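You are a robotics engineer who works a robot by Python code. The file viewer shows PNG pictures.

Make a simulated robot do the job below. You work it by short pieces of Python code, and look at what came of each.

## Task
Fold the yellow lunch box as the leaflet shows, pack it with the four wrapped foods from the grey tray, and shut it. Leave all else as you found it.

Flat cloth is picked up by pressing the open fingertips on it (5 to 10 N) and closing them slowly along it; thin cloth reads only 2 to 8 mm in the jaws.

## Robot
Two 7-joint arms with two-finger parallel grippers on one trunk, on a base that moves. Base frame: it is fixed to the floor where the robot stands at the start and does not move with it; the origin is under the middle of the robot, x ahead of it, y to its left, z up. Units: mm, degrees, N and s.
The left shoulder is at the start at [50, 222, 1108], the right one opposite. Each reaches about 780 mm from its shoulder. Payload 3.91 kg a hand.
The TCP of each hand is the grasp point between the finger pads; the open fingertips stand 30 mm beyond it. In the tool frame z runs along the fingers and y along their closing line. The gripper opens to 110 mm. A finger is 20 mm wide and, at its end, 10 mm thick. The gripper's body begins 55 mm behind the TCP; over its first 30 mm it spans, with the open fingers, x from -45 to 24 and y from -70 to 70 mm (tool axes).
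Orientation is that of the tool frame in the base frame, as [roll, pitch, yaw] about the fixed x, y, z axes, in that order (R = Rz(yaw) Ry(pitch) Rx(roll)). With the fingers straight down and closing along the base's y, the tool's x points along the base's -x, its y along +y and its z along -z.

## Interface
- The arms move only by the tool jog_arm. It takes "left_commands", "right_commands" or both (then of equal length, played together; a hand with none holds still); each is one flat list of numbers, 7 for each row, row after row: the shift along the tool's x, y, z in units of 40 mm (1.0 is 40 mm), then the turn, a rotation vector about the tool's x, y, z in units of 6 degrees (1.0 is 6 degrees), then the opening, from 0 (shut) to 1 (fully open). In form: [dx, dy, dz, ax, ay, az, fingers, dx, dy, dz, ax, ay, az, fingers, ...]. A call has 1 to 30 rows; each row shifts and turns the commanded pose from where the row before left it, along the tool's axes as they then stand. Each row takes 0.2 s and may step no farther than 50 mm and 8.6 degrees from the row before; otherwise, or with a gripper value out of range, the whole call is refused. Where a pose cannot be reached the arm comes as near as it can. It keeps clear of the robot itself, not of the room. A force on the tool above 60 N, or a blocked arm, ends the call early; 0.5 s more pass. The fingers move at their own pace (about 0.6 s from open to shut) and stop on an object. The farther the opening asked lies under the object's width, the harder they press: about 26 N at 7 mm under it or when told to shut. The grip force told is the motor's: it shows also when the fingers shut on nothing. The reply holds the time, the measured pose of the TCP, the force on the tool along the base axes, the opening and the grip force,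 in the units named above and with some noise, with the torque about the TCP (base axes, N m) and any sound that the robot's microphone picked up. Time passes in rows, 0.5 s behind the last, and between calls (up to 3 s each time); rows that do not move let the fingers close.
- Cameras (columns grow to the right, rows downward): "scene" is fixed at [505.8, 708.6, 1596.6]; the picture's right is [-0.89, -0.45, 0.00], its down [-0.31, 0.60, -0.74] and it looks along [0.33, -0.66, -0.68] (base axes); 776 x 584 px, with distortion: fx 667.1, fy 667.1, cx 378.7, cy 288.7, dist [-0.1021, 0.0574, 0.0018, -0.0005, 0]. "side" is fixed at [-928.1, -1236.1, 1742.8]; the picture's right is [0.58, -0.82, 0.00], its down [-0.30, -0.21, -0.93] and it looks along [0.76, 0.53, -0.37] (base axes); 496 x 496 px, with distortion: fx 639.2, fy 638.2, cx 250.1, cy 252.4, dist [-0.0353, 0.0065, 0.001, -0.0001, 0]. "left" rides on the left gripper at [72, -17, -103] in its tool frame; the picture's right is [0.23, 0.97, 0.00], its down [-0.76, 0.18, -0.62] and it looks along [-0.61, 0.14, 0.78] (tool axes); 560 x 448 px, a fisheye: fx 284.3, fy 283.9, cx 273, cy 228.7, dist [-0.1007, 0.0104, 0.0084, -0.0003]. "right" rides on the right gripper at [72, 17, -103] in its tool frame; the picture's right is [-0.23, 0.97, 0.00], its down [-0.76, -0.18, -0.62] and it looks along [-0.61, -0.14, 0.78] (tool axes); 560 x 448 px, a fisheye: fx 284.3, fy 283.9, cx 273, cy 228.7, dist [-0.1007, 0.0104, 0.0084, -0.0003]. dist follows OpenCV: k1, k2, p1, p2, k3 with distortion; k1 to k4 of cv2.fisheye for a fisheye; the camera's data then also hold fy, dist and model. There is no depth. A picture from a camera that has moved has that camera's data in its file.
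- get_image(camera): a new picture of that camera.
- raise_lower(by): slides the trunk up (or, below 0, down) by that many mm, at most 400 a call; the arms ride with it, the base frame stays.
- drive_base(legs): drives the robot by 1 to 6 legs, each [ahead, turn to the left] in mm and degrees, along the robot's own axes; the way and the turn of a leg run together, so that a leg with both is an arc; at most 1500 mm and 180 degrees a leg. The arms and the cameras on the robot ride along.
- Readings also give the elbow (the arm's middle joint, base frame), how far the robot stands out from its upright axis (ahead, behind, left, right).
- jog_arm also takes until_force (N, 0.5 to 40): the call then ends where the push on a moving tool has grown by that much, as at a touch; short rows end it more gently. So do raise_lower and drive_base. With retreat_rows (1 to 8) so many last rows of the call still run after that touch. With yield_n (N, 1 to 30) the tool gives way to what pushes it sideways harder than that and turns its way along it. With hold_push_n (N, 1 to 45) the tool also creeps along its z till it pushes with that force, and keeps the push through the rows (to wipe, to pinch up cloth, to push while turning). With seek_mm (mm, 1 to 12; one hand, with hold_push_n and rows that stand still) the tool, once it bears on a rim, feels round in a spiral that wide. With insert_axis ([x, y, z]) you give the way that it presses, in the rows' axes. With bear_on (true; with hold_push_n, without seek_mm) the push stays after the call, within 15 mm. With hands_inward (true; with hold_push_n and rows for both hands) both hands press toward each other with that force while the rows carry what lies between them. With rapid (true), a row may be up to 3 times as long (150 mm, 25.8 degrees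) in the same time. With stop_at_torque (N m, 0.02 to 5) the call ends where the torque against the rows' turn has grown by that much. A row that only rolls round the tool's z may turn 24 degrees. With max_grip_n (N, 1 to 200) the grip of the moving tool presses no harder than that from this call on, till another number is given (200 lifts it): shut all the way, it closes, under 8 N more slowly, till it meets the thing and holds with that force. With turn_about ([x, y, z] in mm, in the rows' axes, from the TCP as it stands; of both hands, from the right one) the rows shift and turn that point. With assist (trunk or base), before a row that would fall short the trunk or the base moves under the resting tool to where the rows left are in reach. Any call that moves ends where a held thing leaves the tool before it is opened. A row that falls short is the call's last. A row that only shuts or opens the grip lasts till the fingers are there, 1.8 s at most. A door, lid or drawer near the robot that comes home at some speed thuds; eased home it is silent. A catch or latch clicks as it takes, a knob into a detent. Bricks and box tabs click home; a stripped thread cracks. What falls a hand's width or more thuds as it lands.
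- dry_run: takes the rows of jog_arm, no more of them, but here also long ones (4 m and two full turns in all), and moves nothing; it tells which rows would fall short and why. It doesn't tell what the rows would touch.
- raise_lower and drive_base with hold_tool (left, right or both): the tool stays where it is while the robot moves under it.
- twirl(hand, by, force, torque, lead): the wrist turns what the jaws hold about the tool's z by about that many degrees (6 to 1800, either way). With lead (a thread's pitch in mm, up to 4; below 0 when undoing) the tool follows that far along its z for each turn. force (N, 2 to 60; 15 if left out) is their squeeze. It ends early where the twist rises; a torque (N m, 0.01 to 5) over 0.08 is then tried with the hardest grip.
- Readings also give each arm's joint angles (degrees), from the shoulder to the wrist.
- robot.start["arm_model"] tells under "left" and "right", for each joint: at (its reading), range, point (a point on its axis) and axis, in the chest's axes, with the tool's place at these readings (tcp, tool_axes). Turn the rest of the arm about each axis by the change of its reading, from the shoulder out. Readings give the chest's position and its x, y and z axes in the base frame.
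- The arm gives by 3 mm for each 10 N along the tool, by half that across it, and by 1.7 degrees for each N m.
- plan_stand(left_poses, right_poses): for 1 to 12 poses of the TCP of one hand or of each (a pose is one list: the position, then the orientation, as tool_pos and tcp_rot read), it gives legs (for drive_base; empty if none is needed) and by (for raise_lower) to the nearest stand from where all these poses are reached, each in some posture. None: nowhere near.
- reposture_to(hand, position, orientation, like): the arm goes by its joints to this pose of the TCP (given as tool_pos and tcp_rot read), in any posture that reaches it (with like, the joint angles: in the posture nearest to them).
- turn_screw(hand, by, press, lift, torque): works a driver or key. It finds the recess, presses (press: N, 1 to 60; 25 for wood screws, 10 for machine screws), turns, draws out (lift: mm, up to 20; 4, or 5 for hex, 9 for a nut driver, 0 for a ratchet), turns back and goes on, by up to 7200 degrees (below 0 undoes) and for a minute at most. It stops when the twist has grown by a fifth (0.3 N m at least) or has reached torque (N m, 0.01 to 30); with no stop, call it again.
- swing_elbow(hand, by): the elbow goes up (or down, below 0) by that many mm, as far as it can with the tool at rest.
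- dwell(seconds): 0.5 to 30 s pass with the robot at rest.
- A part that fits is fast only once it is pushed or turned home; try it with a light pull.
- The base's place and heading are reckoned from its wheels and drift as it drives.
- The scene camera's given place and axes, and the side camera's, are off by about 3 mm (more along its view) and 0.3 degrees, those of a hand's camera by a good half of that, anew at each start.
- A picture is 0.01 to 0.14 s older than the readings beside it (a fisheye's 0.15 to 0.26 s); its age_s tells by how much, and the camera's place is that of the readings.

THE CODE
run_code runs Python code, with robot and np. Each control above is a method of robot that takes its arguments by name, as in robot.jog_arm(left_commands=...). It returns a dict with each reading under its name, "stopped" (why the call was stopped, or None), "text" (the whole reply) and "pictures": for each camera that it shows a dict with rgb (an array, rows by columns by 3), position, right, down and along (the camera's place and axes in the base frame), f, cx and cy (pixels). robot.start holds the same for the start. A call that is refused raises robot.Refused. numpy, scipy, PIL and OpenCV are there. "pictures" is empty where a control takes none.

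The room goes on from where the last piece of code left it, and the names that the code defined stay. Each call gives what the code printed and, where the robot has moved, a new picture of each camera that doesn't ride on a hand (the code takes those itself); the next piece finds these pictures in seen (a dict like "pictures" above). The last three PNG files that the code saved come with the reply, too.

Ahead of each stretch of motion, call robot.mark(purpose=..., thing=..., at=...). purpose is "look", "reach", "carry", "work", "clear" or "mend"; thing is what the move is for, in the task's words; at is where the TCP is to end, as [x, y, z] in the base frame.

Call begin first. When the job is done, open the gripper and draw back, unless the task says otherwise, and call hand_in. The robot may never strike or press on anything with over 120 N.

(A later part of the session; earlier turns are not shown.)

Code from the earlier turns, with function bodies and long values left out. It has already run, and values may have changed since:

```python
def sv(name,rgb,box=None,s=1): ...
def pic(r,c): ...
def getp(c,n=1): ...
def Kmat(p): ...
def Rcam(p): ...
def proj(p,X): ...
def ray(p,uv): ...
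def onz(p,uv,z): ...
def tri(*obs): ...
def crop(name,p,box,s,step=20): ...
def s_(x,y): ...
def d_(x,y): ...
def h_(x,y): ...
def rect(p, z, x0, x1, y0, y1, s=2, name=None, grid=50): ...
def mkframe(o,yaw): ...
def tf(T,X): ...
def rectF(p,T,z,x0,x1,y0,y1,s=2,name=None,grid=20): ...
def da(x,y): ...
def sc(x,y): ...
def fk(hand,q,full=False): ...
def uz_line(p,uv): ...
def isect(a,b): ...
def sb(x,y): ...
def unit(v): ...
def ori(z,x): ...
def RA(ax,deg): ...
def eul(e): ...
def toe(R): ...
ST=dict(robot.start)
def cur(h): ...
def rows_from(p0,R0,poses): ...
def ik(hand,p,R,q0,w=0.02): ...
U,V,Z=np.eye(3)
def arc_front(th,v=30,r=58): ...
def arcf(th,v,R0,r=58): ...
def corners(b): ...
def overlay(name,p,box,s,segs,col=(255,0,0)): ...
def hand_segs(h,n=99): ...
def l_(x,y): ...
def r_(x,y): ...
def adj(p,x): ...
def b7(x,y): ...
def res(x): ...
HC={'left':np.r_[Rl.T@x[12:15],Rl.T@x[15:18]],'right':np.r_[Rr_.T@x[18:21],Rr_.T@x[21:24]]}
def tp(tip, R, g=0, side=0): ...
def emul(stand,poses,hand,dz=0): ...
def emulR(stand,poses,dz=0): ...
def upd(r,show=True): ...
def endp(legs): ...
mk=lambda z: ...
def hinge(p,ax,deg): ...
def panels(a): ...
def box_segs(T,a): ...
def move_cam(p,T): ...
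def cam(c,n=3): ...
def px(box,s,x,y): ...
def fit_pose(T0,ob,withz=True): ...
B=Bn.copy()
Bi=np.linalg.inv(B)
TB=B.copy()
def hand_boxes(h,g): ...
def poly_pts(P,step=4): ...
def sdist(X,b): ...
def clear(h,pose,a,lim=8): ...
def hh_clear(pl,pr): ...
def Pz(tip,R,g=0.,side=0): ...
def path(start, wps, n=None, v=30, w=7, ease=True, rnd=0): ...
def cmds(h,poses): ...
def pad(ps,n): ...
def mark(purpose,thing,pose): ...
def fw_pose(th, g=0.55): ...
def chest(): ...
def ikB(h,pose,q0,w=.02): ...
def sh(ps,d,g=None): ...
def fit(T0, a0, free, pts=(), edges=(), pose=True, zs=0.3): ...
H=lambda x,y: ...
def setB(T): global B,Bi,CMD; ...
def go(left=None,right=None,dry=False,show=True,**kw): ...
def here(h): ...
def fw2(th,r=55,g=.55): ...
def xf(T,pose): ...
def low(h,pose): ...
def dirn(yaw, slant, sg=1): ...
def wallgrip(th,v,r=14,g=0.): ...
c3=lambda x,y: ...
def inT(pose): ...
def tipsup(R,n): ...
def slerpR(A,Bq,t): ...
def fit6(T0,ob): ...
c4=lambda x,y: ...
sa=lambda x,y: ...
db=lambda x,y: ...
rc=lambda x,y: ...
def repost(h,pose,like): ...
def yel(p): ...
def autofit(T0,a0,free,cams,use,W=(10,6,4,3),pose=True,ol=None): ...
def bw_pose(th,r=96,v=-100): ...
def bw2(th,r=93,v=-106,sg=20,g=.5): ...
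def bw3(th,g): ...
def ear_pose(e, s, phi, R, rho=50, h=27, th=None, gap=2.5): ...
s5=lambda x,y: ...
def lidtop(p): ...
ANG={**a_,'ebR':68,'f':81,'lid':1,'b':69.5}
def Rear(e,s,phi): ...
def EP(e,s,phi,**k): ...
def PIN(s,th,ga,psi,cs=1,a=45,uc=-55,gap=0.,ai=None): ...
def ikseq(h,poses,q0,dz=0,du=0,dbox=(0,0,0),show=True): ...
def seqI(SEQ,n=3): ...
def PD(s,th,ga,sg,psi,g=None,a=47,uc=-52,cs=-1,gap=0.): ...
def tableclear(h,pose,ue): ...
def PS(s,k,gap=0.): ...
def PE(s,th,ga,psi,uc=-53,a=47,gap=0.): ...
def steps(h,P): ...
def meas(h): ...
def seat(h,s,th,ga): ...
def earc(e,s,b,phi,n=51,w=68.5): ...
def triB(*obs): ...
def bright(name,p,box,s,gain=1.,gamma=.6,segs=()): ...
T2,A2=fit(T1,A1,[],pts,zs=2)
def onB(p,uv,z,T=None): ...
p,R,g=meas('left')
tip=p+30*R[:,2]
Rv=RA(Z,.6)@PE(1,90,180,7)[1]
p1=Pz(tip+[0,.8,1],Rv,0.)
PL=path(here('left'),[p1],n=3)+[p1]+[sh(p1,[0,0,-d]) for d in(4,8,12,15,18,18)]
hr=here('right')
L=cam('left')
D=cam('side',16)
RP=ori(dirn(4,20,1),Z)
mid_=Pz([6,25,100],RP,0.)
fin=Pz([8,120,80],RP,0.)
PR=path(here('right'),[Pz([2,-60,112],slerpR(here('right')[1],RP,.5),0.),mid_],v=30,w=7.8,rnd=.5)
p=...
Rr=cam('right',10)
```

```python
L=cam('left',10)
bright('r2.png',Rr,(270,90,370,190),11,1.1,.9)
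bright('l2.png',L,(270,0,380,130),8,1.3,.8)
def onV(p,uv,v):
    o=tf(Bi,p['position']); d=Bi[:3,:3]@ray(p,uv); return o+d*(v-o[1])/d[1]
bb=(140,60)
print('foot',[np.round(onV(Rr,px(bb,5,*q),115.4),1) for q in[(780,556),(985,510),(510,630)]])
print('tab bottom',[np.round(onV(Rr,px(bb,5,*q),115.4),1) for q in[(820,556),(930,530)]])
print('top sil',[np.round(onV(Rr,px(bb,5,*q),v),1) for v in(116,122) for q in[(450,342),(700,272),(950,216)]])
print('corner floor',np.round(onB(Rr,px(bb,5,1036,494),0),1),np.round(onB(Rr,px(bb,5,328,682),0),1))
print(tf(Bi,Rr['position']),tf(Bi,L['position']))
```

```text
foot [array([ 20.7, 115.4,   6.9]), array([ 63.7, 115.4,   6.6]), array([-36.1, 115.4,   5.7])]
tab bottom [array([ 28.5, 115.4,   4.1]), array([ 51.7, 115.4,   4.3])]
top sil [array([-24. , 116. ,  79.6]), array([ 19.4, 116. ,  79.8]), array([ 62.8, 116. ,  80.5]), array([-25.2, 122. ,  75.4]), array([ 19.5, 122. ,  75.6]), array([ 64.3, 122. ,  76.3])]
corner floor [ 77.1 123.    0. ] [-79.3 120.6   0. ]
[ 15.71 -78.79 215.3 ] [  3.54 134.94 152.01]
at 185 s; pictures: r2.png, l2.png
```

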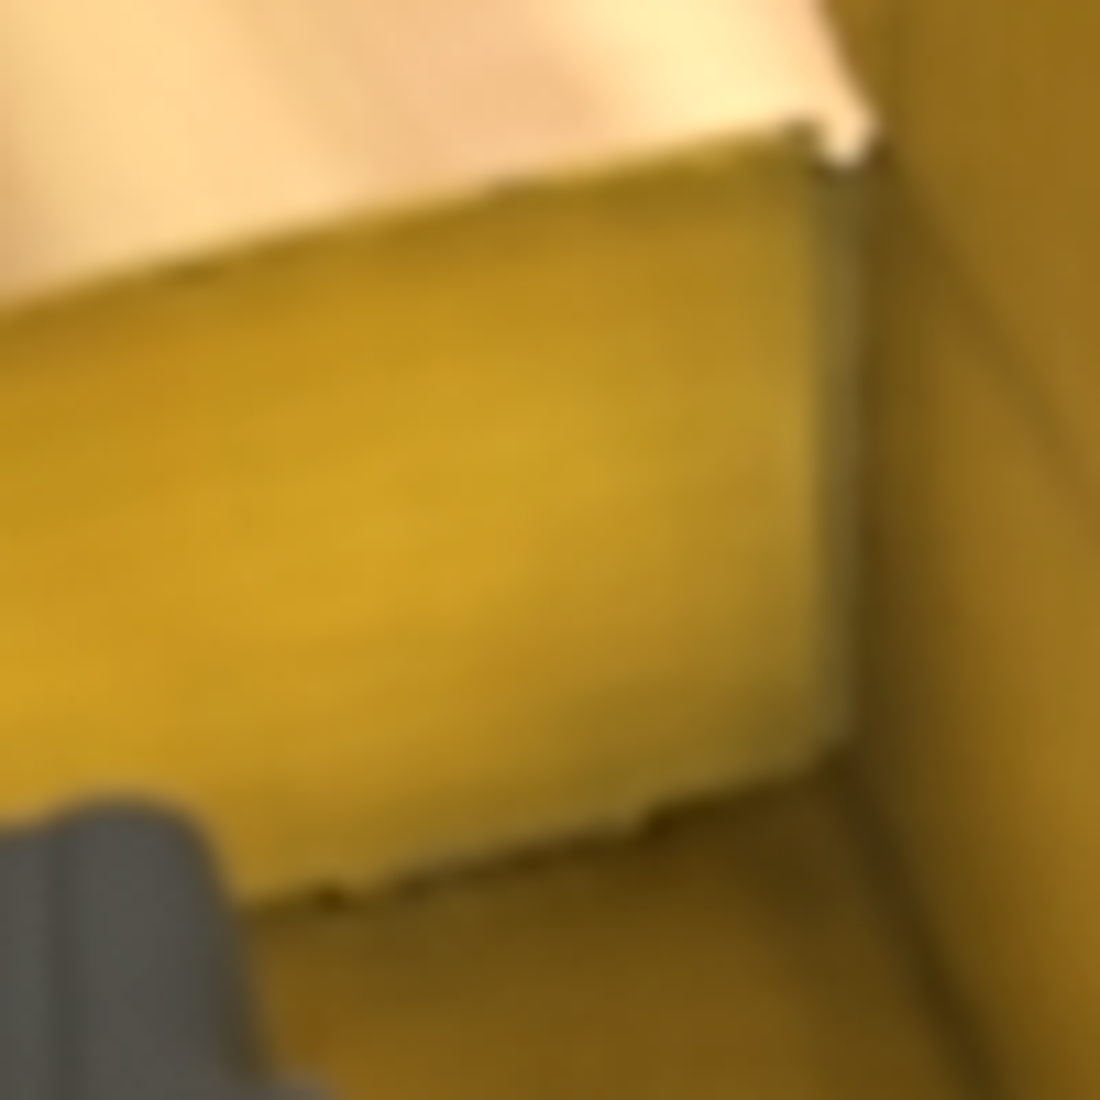

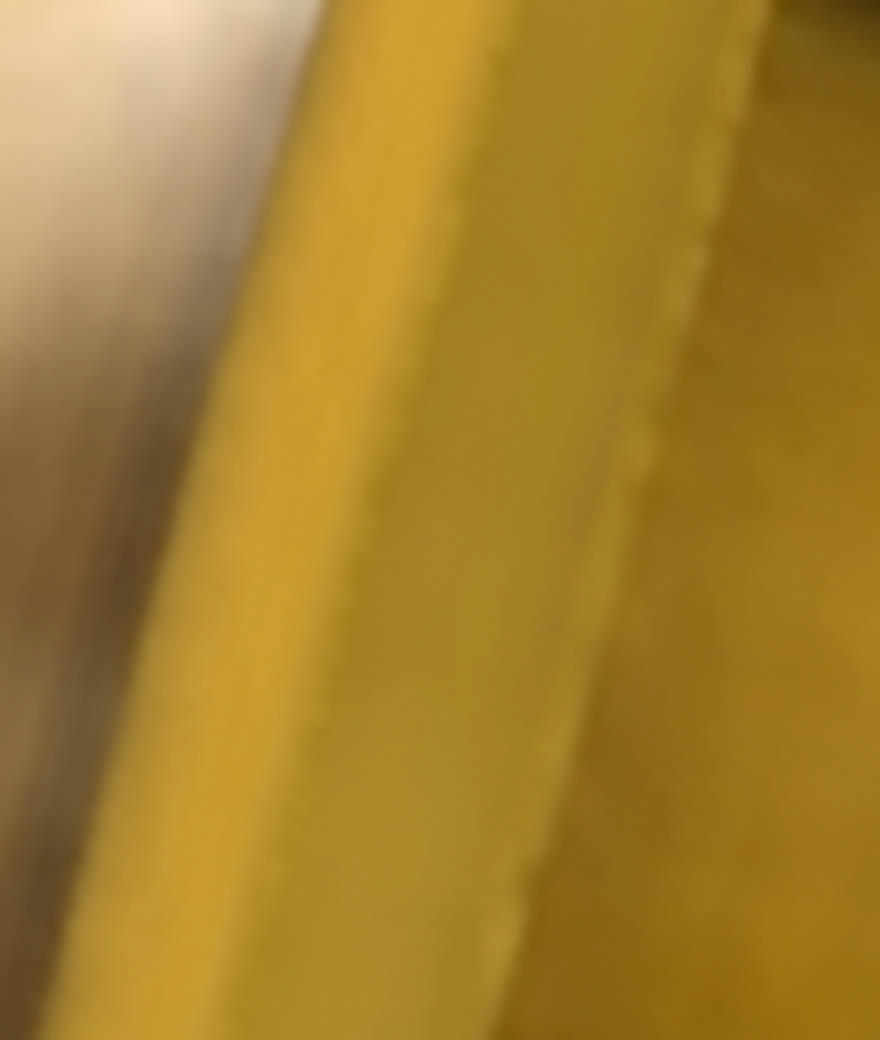

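```python
above=Pz([9,123.5,90],RP,0.)
PR=path(here('right'),[above],v=30)
mark('work','yellow lunch box (left inner panel)',sh(above,[0,0,-12]))
r=go(None,PR)
L=cam('left'); bright('l.png',L,(180,0,460,224),4,1.3,.8)
print([np.round(tf(Bi,cur('right')[0]+cur('right')[1]@[-10,y,30]),1) for y in(-10,10)])
e=[(tf(Bi,cur('right')[0]+cur('right')[1]@[x,y,30])) for x,y in((-10,-10),(-10,10),(10,10),(10,-10))]
overlay('l2.png',L,(180,0,460,224),4,[(tf(B,e[i]),tf(B,e[(i+1)%4])) for i in range(4)]+[(tf(B,[q[0],q[1],73]),tf(B,q)) for q in e[:2]])
```

```text
t=186.4 stop=None
 l tip(B)=[-49.7 119.6  10.4] F(B)=[-0.5  4.6 21.1] T=[0.05 0.04 0.  ] open=8.5 gf=18.6 q=[  82   36 -111  121 -118   71   86]
 r tip(B)=[  6.2 123.2  91.9] F(B)=[-0.   0.5 -0.3] T=[ 0.04 -0.    0.  ] open=0.0 gf=19.4 q=[ 47  32 -76 103 -96  21 -34]
  > right joints allow a turn about the tool's z of: [220.0, -220.0]
   right meas-cmd [-2.5 -0.3  1.9] [0.  0.  0.5]
[array([ -4. , 120.4,  82.5]), array([ 16. , 119.2,  82.5])]
at 186 s; pictures: scene, side, l.png, l2.png
```

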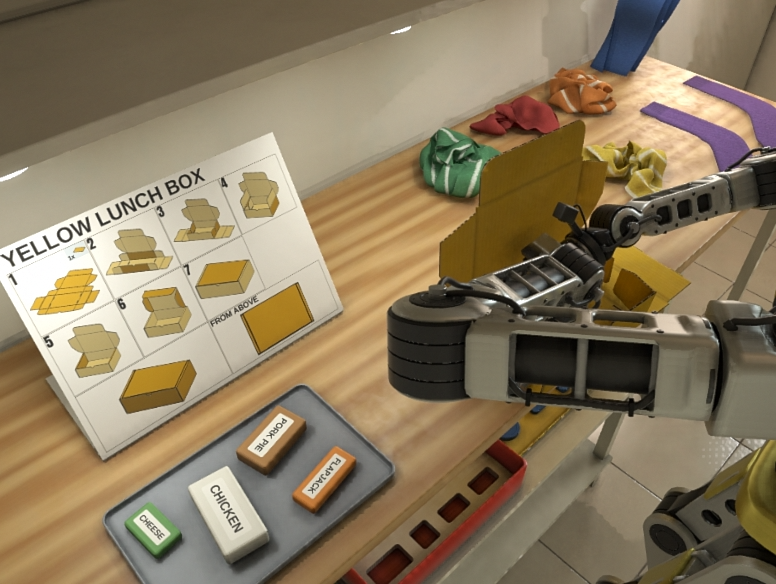

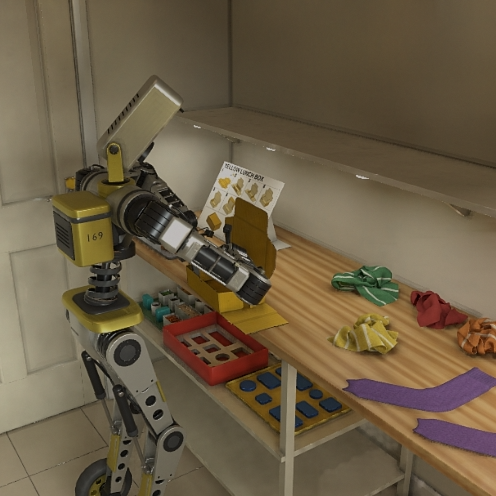

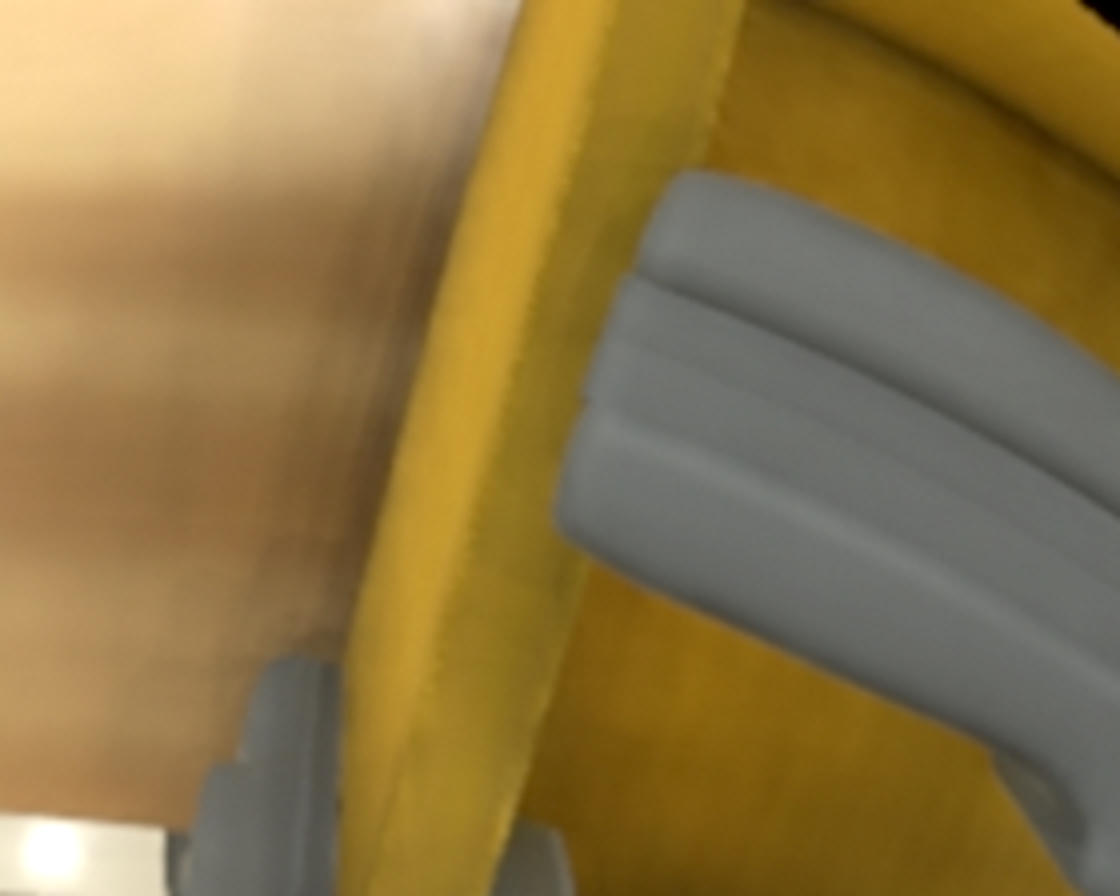

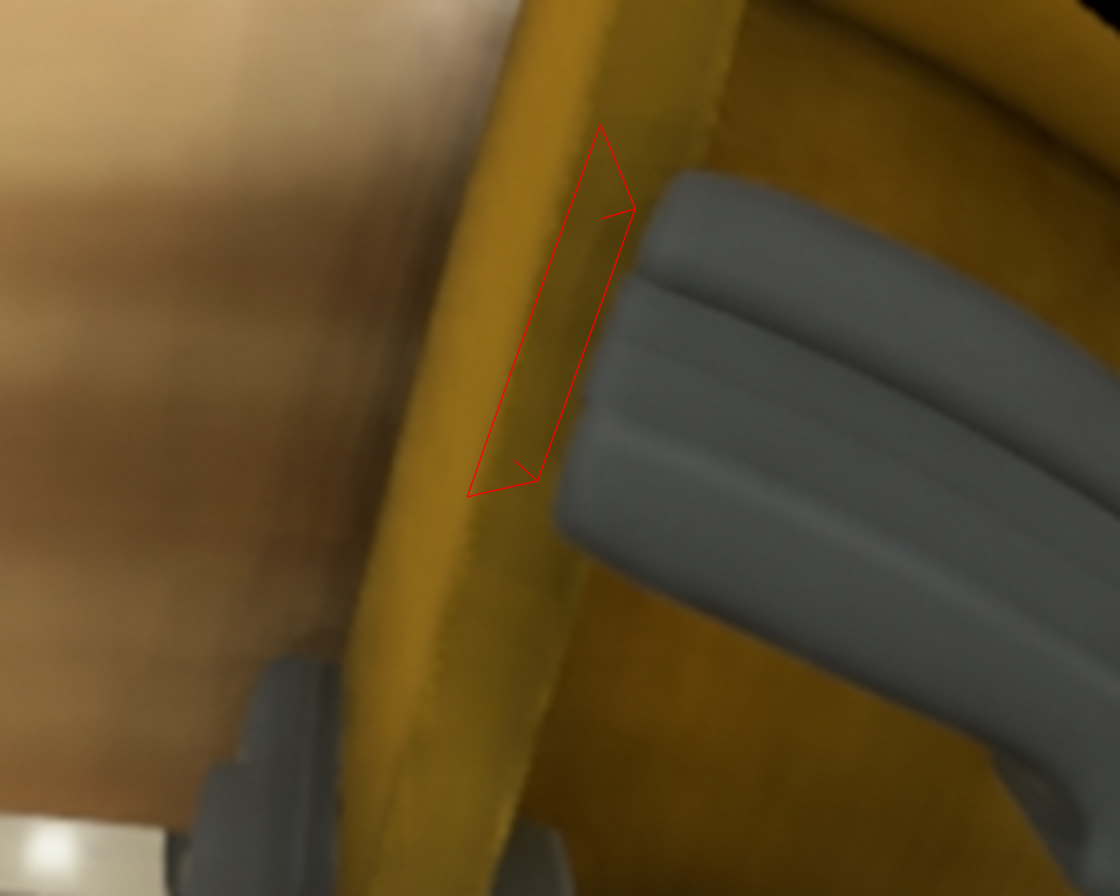

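```python
PR=[Pz([9,126,z],RP,0.) for z in(86,82,79,76,73,70,67,64)]
mark('work','yellow lunch box (left inner panel)',PR[-3])
r=go(None,PR,until_force=26)
print(r['text'][-200:])
L=cam('left'); D=cam('side',16); Rr=cam('right')
bright('l.png',L,(180,0,460,224),4,1.3,.8); bright('r.png',Rr,(0,0,560,448),2,1.3,.8)
```

```text
t=188.2 stop=None
 l tip(B)=[-49.8 120.1   8.6] F(B)=[ 2.   2.2 17.9] T=[0.15 0.04 0.02] open=9.2 gf=19.3 q=[  82   35 -111  120 -118   71   86]
 r tip(B)=[  7.2 127.4  82.9] F(B)=[-1.5 -1.7 25.5] T=[ 0.53 -0.04  0.05] open=0.0 gf=20.5 q=[ 44  30 -76 100 -89  19 -44]
  > right joints allow a turn about the tool's z of: [210.0, -130.0]
   right meas-cmd [-1.6  1.  17.9] [ 2.  -0.6  0.5]
, heading: [226.9, 72.7, -19.4]
stands out: [447.0, 293.0, 446.0, 420.0]
chest position: [228.8, 76.6, 1210.4]
chest axes: [[0.9436, -0.3311, 0.0026], [0.3311, 0.9436, 0.0005], [-0.0026, 0.0004, 1.0]]
at 188 s; pictures: scene, side, l.png, r.png
```

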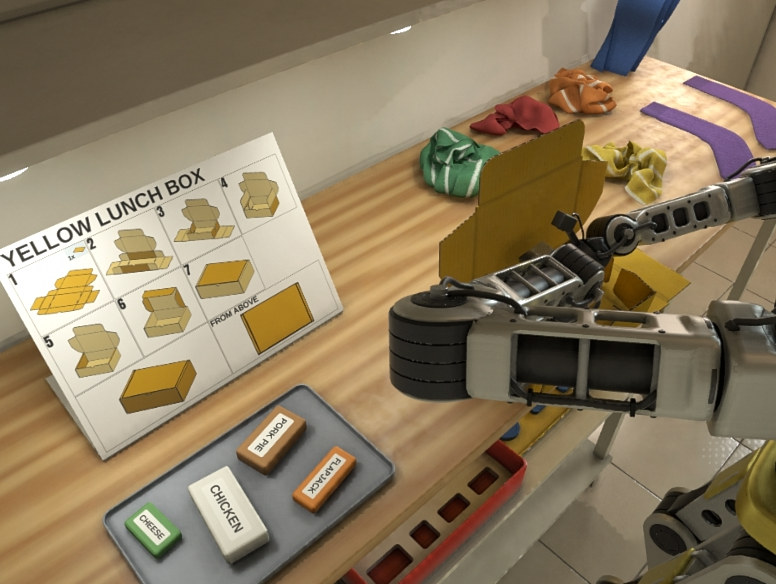

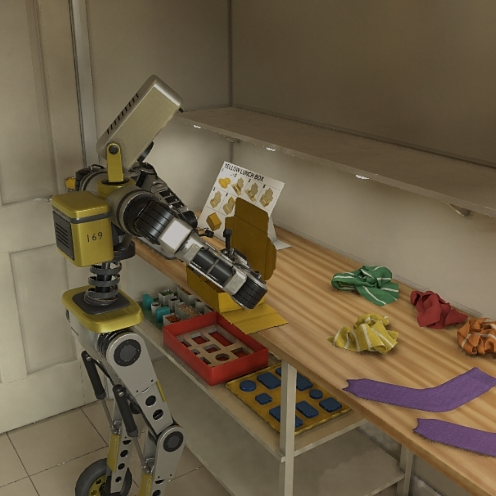

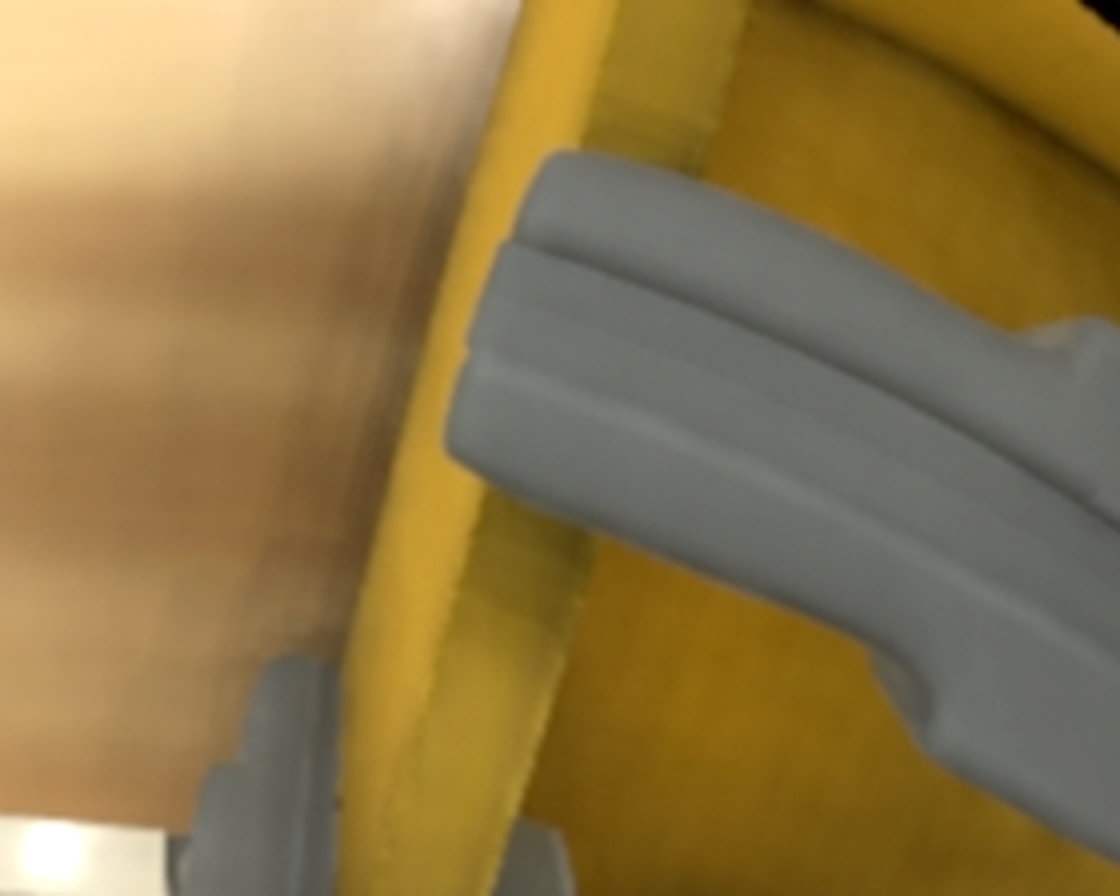

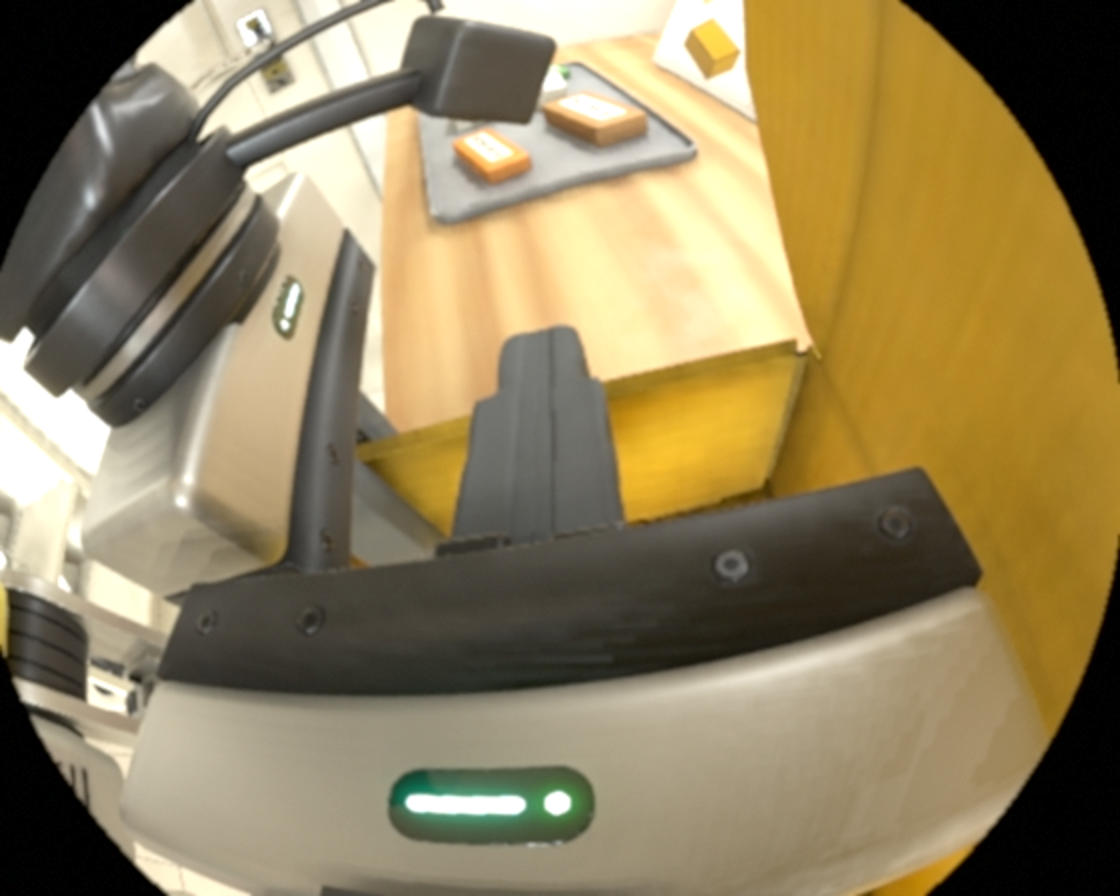

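```python
PR=[Pz([9,v,z],RP,0.) for v,z in((126,74),(125,83),(121.5,85),(120.5,83),(120.5,79),(120.5,75),(120.5,71),(120.5,67),(120.5,63),(120.5,60))]
mark('work','yellow lunch box (left inner panel)',PR[-4])
r=go(None,PR,until_force=30)
print(r['text'][-200:])
L=cam('left'); D=cam('side',16); Rr=cam('right')
bright('l.png',L,(180,0,460,224),4,1.3,.8); bright('r.png',Rr,(230,130,450,300),5,1.3,.8)
```

```text
t=191.2 stop=None
 l tip(B)=[-50.  120.3   8.6] F(B)=[ 0.3  5.5 17.6] T=[-0.24 -0.08  0.  ] open=9.3 gf=19.3 q=[  82   36 -111  120 -118   70   85]
 r tip(B)=[  8.1 117.   73.2] F(B)=[ -0.3 -10.   17. ] T=[0.34 0.09 0.03] open=0.0 gf=18.9 q=[ 43  32 -75 100 -87  20 -46]
  > right joints allow a turn about the tool's z of: [360.0, -120.0]
  > heard: click, click
   right meas-cmd [-0.8 -3.8 12.5] [ 1.4 -0.2  0.4]
.6, -19.4]
stands out: [446.0, 293.0, 448.0, 427.0]
chest position: [229.1, 76.1, 1210.2]
chest axes: [[0.9436, -0.3311, 0.0021], [0.3311, 0.9436, 0.0009], [-0.0022, -0.0002, 1.0]]
heard: click, click
at 191 s; pictures: scene, side, l.png, r.png
```

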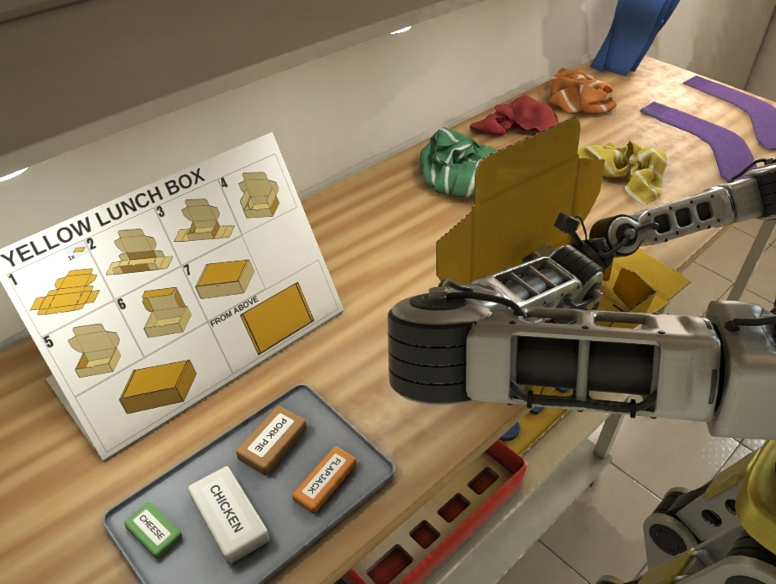

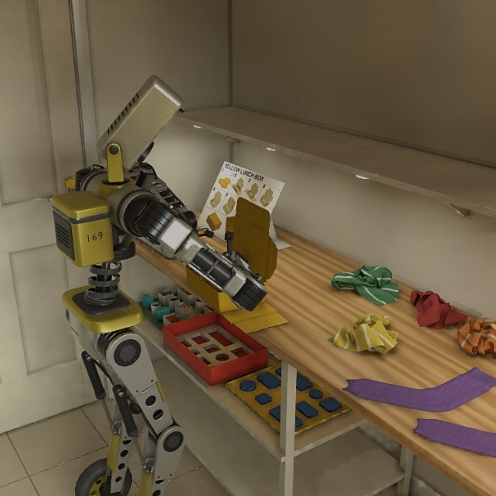

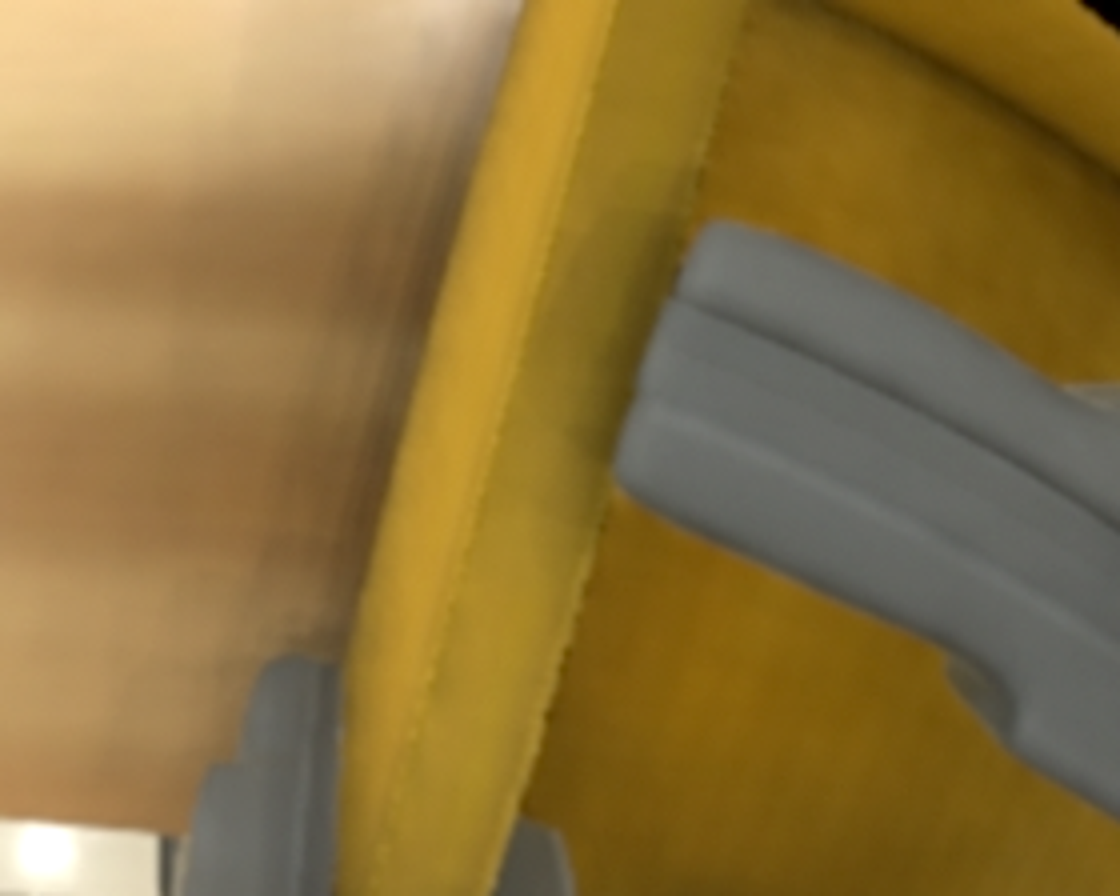

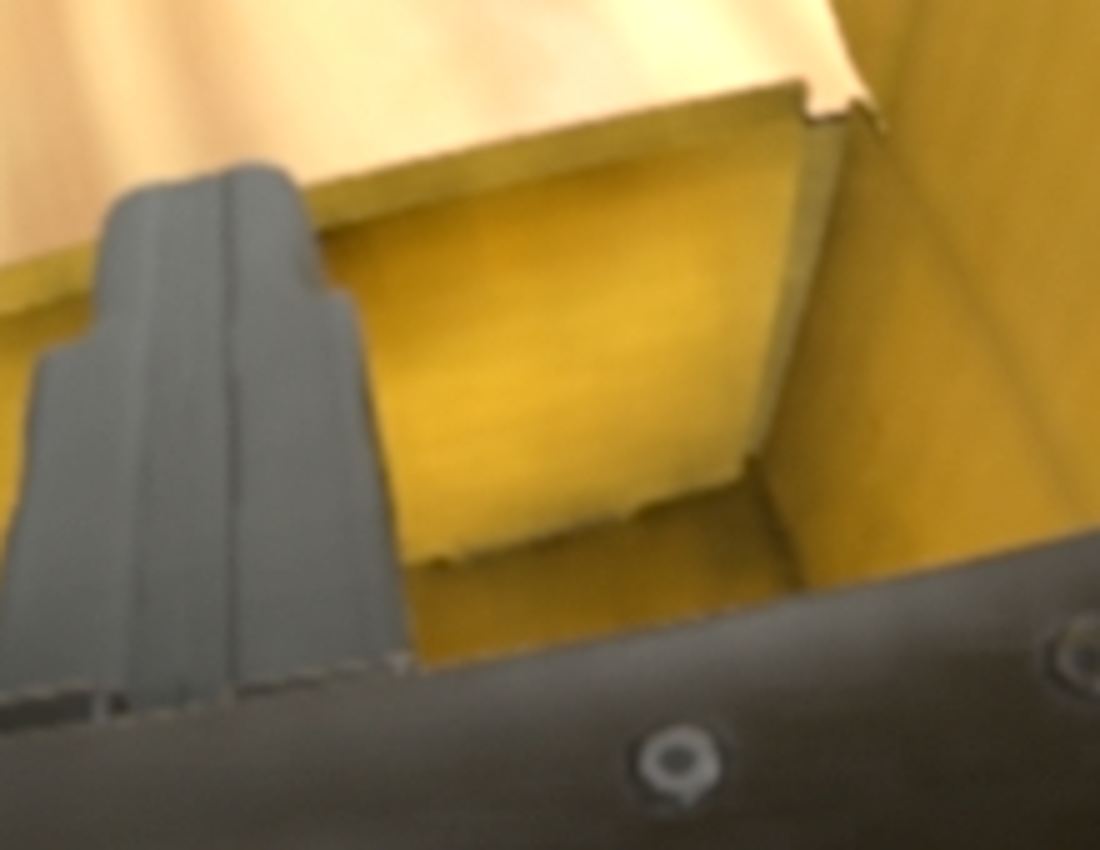

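```python
ANG.update(b=86,f=85)
SDR=[(0,0,30,20,0,-56,41),(10,4,27,19,0,-56,41),(22,9,23,18,18,-55,41),(36,14,19,16,38,-54,41),(52,20,15,14,60,-53,41),(69,26,13,12,78,-53,41),(86,32,12,11,87,-53,41)]
st=PS(-1,SDR[0],gap=2.5); pre=sh(st,[-6,-36,24])
h0=here('right')
wr=[Pz([8,116,82],RP),Pz([6,90,100],RP),Pz([-5,-50,105],slerpR(RP,pre[1],.06)),Pz([-30,-165,98],slerpR(RP,pre[1],.5)),Pz([-55,-280,42],slerpR(RP,pre[1],.92)),pre]
PR=path(h0,wr,v=40,w=8,rnd=.4)
for p in PR: print(np.round(p[0]+30*p[1][:,2]),clear('right',p,ANG,14),tableclear('right',p,-37),hh_clear(meas('left'),p)[0])
hl=here('left'); PL=[hl]*3+path(hl,[sh(hl,[0,0,4])],n=3)
go(PL,PR,dry=True); print(max(steps('right',PR)))
```

```text
[  8. 114.  79.] ['tip-/efL 13', 'tip+/ebL 11', 'tip-/ebL 12', 'tip+/sL 11', 'tip-/sL 10', 'tip+/spL 4', 'tip-/spL 4', 'tip+/iL 4', 'tip-/iL 4'] (72, 'tip+') 20
[ 6. 86. 99.] [] (92, 'tip+') 26
[  3.  49. 101.] [] (95, 'tip+') 33
[ -0.  12. 103.] [] (96, 'tip+') 55
[ -3. -25. 104.] [] (97, 'tip+') 88
[ -7. -57. 105.] [] (97, 'tip+') 118
[-11. -79. 103.] [] (95, 'lump') 139
[ -16. -101.  102.] [] (92, 'lump') 160
[ -21. -123.  101.] [] (89, 'body') 182
[ -26. -145.   99.] [] (84, 'body') 203
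[ -31. -168.   96.] [] (79, 'body') 226
[ -35. -191.   86.] [] (67, 'body') 249
[ -40. -214.   74.] [] (59, 'body') 272
[ -45. -237.   63.] [] (55, 'tip+') 295
[ -51. -260.   52.] [] (47, 'tip+') 319
[ -56. -283.   36.] [] (34, 'tip+') 342
[ -60. -297.   13.] [] (16, 'tip+') 360
[ -62. -304.    2.] [] (16, 'tip+') 368
18 rows: every row is in reach
(37, np.float64(1.4))
at 191 s; pictures: scene, side
```

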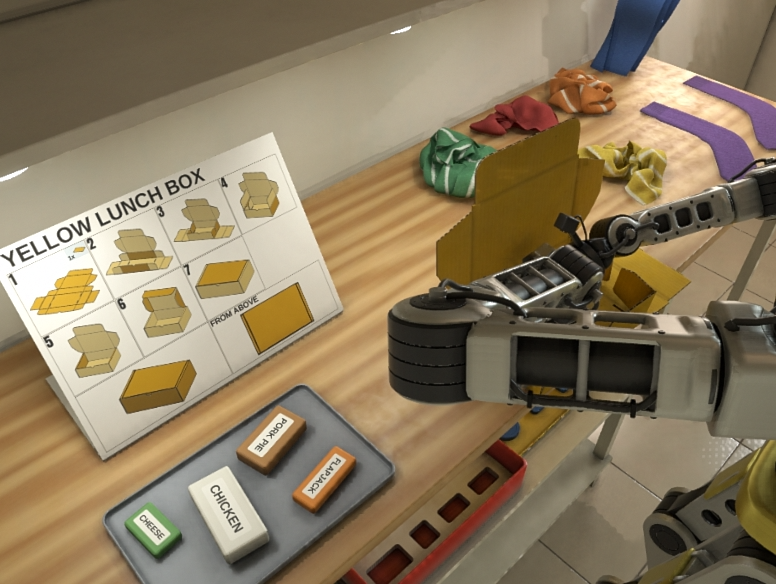

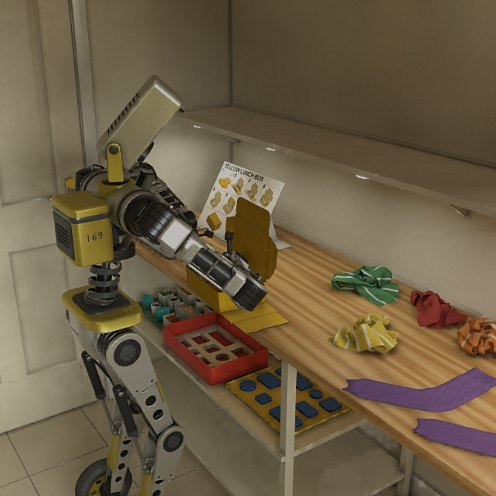

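```python
mark('reach','yellow lunch box (right side wall)',pre)
r=go(PL,PR)
S=cam('scene'); Rr=cam('right'); D=cam('side'); L=cam('left')
T1,A1=autofit(B,ANG,['b','f'],[S,Rr,D],['iR','sR','dL','dR','t','f'])
T2,A2=autofit(B,A1,[],[Rr],['iR','sR'])
edge=[(tf(TB,[-111,v0,-3]),tf(TB,[-111,v0+100,-3])) for v0 in range(-400,700,100)]
overlay('r.png',Rr,(130,0,460,260),4,box_segs(B,A1)+edge); overlay('d.png',D,(175,190,305,345),7,box_segs(B,A1))
```

```text
t=195.2 stop=None
 l tip(B)=[-49.9 120.    8.6] F(B)=[ 0.1  1.6 10. ] T=[ 0.04 -0.14  0.03] open=9.2 gf=19.8 q=[  82   36 -111  121 -118   71   86]
 r tip(B)=[ -62.4 -306.7    3.1] F(B)=[ 0.2 -0.6 -0.1] T=[0.02 0.01 0.03] open=0.0 gf=19.8 q=[-11  92 -52 103  17  42 -76]
  > left joints allow a turn about the tool's z of: [270.0, -130.0]
  > right joints allow a turn about the tool's z of: [250.0, -90.0]
   left meas-cmd [ 2.  -0.3  4.5] [ 0.1 -0.6 -0. ]
   right meas-cmd [-0.3 -3.1  1.4] [0.3 0.1 0.3]
n 306 med 0.90 dpose [ 7.89  3.83 -1.58] {'b': 88.2, 'f': 63.3}
n 31 med 0.36 dpose [  7.67 -18.46  -0.52] {}
at 195 s; pictures: scene, side, r.png, d.png
```

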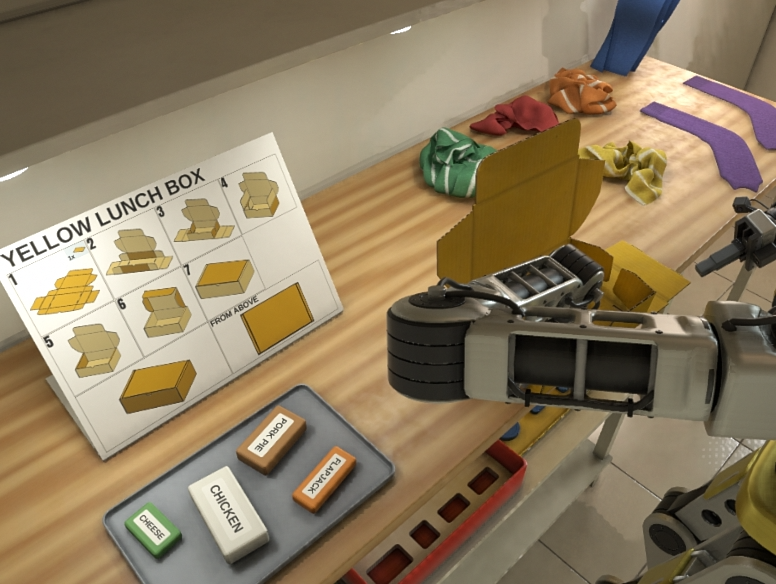

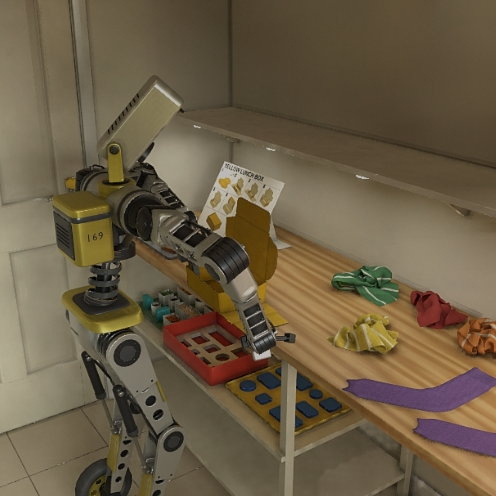

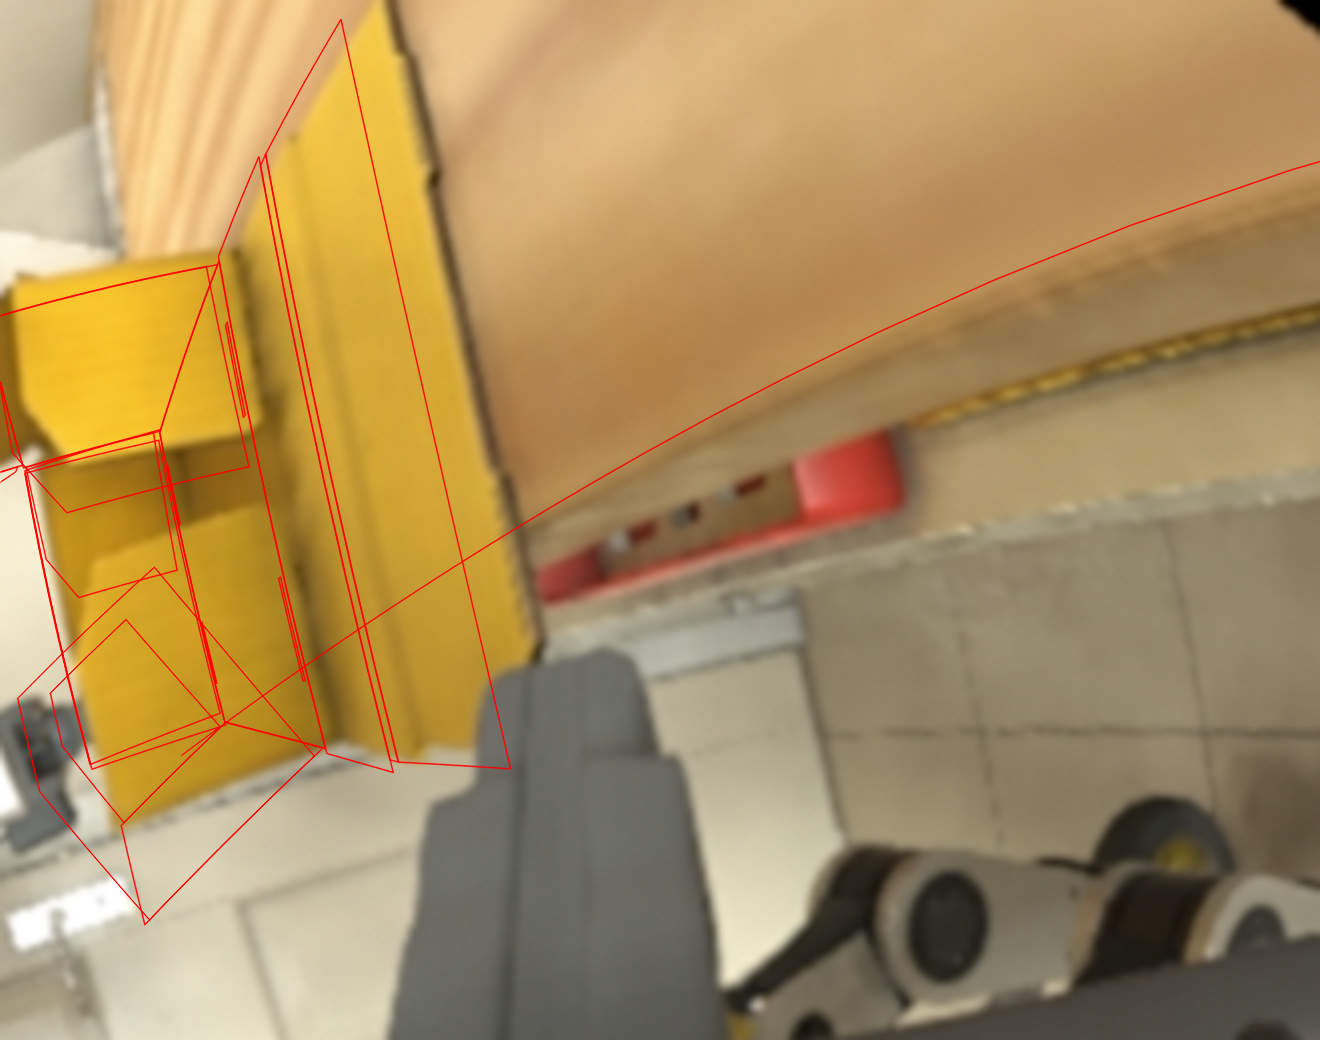

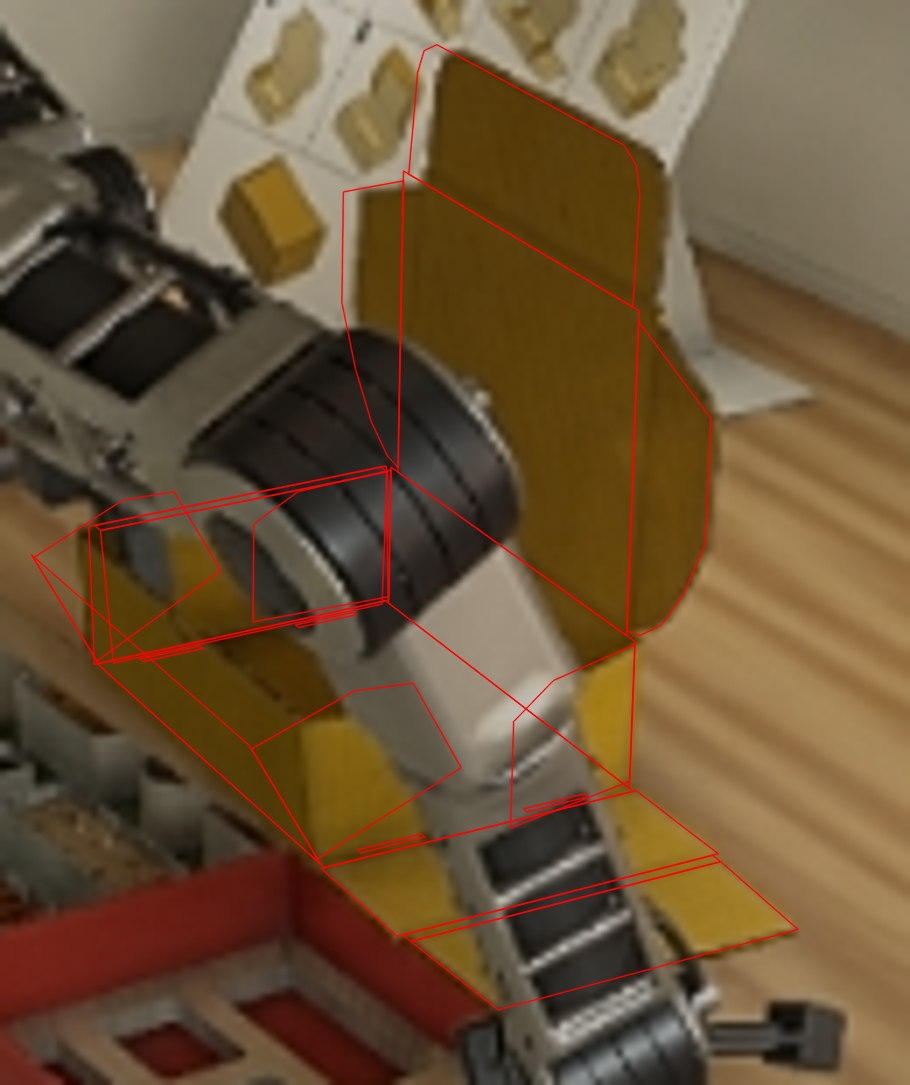

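```python
def handsegs(h,idx=(0,1,2,3)):
    p,R=cur(h); g=ST[h+'_opening']/110; out=[]
    for i in idx:
        C=corners(hand_boxes(h,g)[i])@R.T+p
        for a_ in range(8):
            for b_ in range(a_):
                d=(C[a_]-C[b_])@R
                if (np.abs(d)>1e-6).sum()==1: out.append((C[a_],C[b_]))
    return out
S=cam('scene',8); Rr=cam('right',5)
overlay('o.png',S,(600,195,776,325),7,box_segs(B,ANG)+handsegs('right'))
overlay('r.png',Rr,(130,0,460,260),4,box_segs(B,ANG)+edge+handsegs('right',(0,1)))
print(HC, tf(Bi,Rr['position']), ST['chest axes'],ST['chest position'])
```

```text
{'left': array([ 0.35,  2.1 , -0.22, -0.16, -0.06, -0.15]), 'right': array([-1.5 , -0.24,  0.41, -0.03, -0.03,  0.1 ])} [ -41.63 -444.12   61.11] [[0.9436, -0.331, 0.0006], [0.331, 0.9436, 0.0], [-0.0006, 0.0002, 1.0]] [229.9, 76.2, 1211.8]
at 195 s; pictures: o.png, r.png
```

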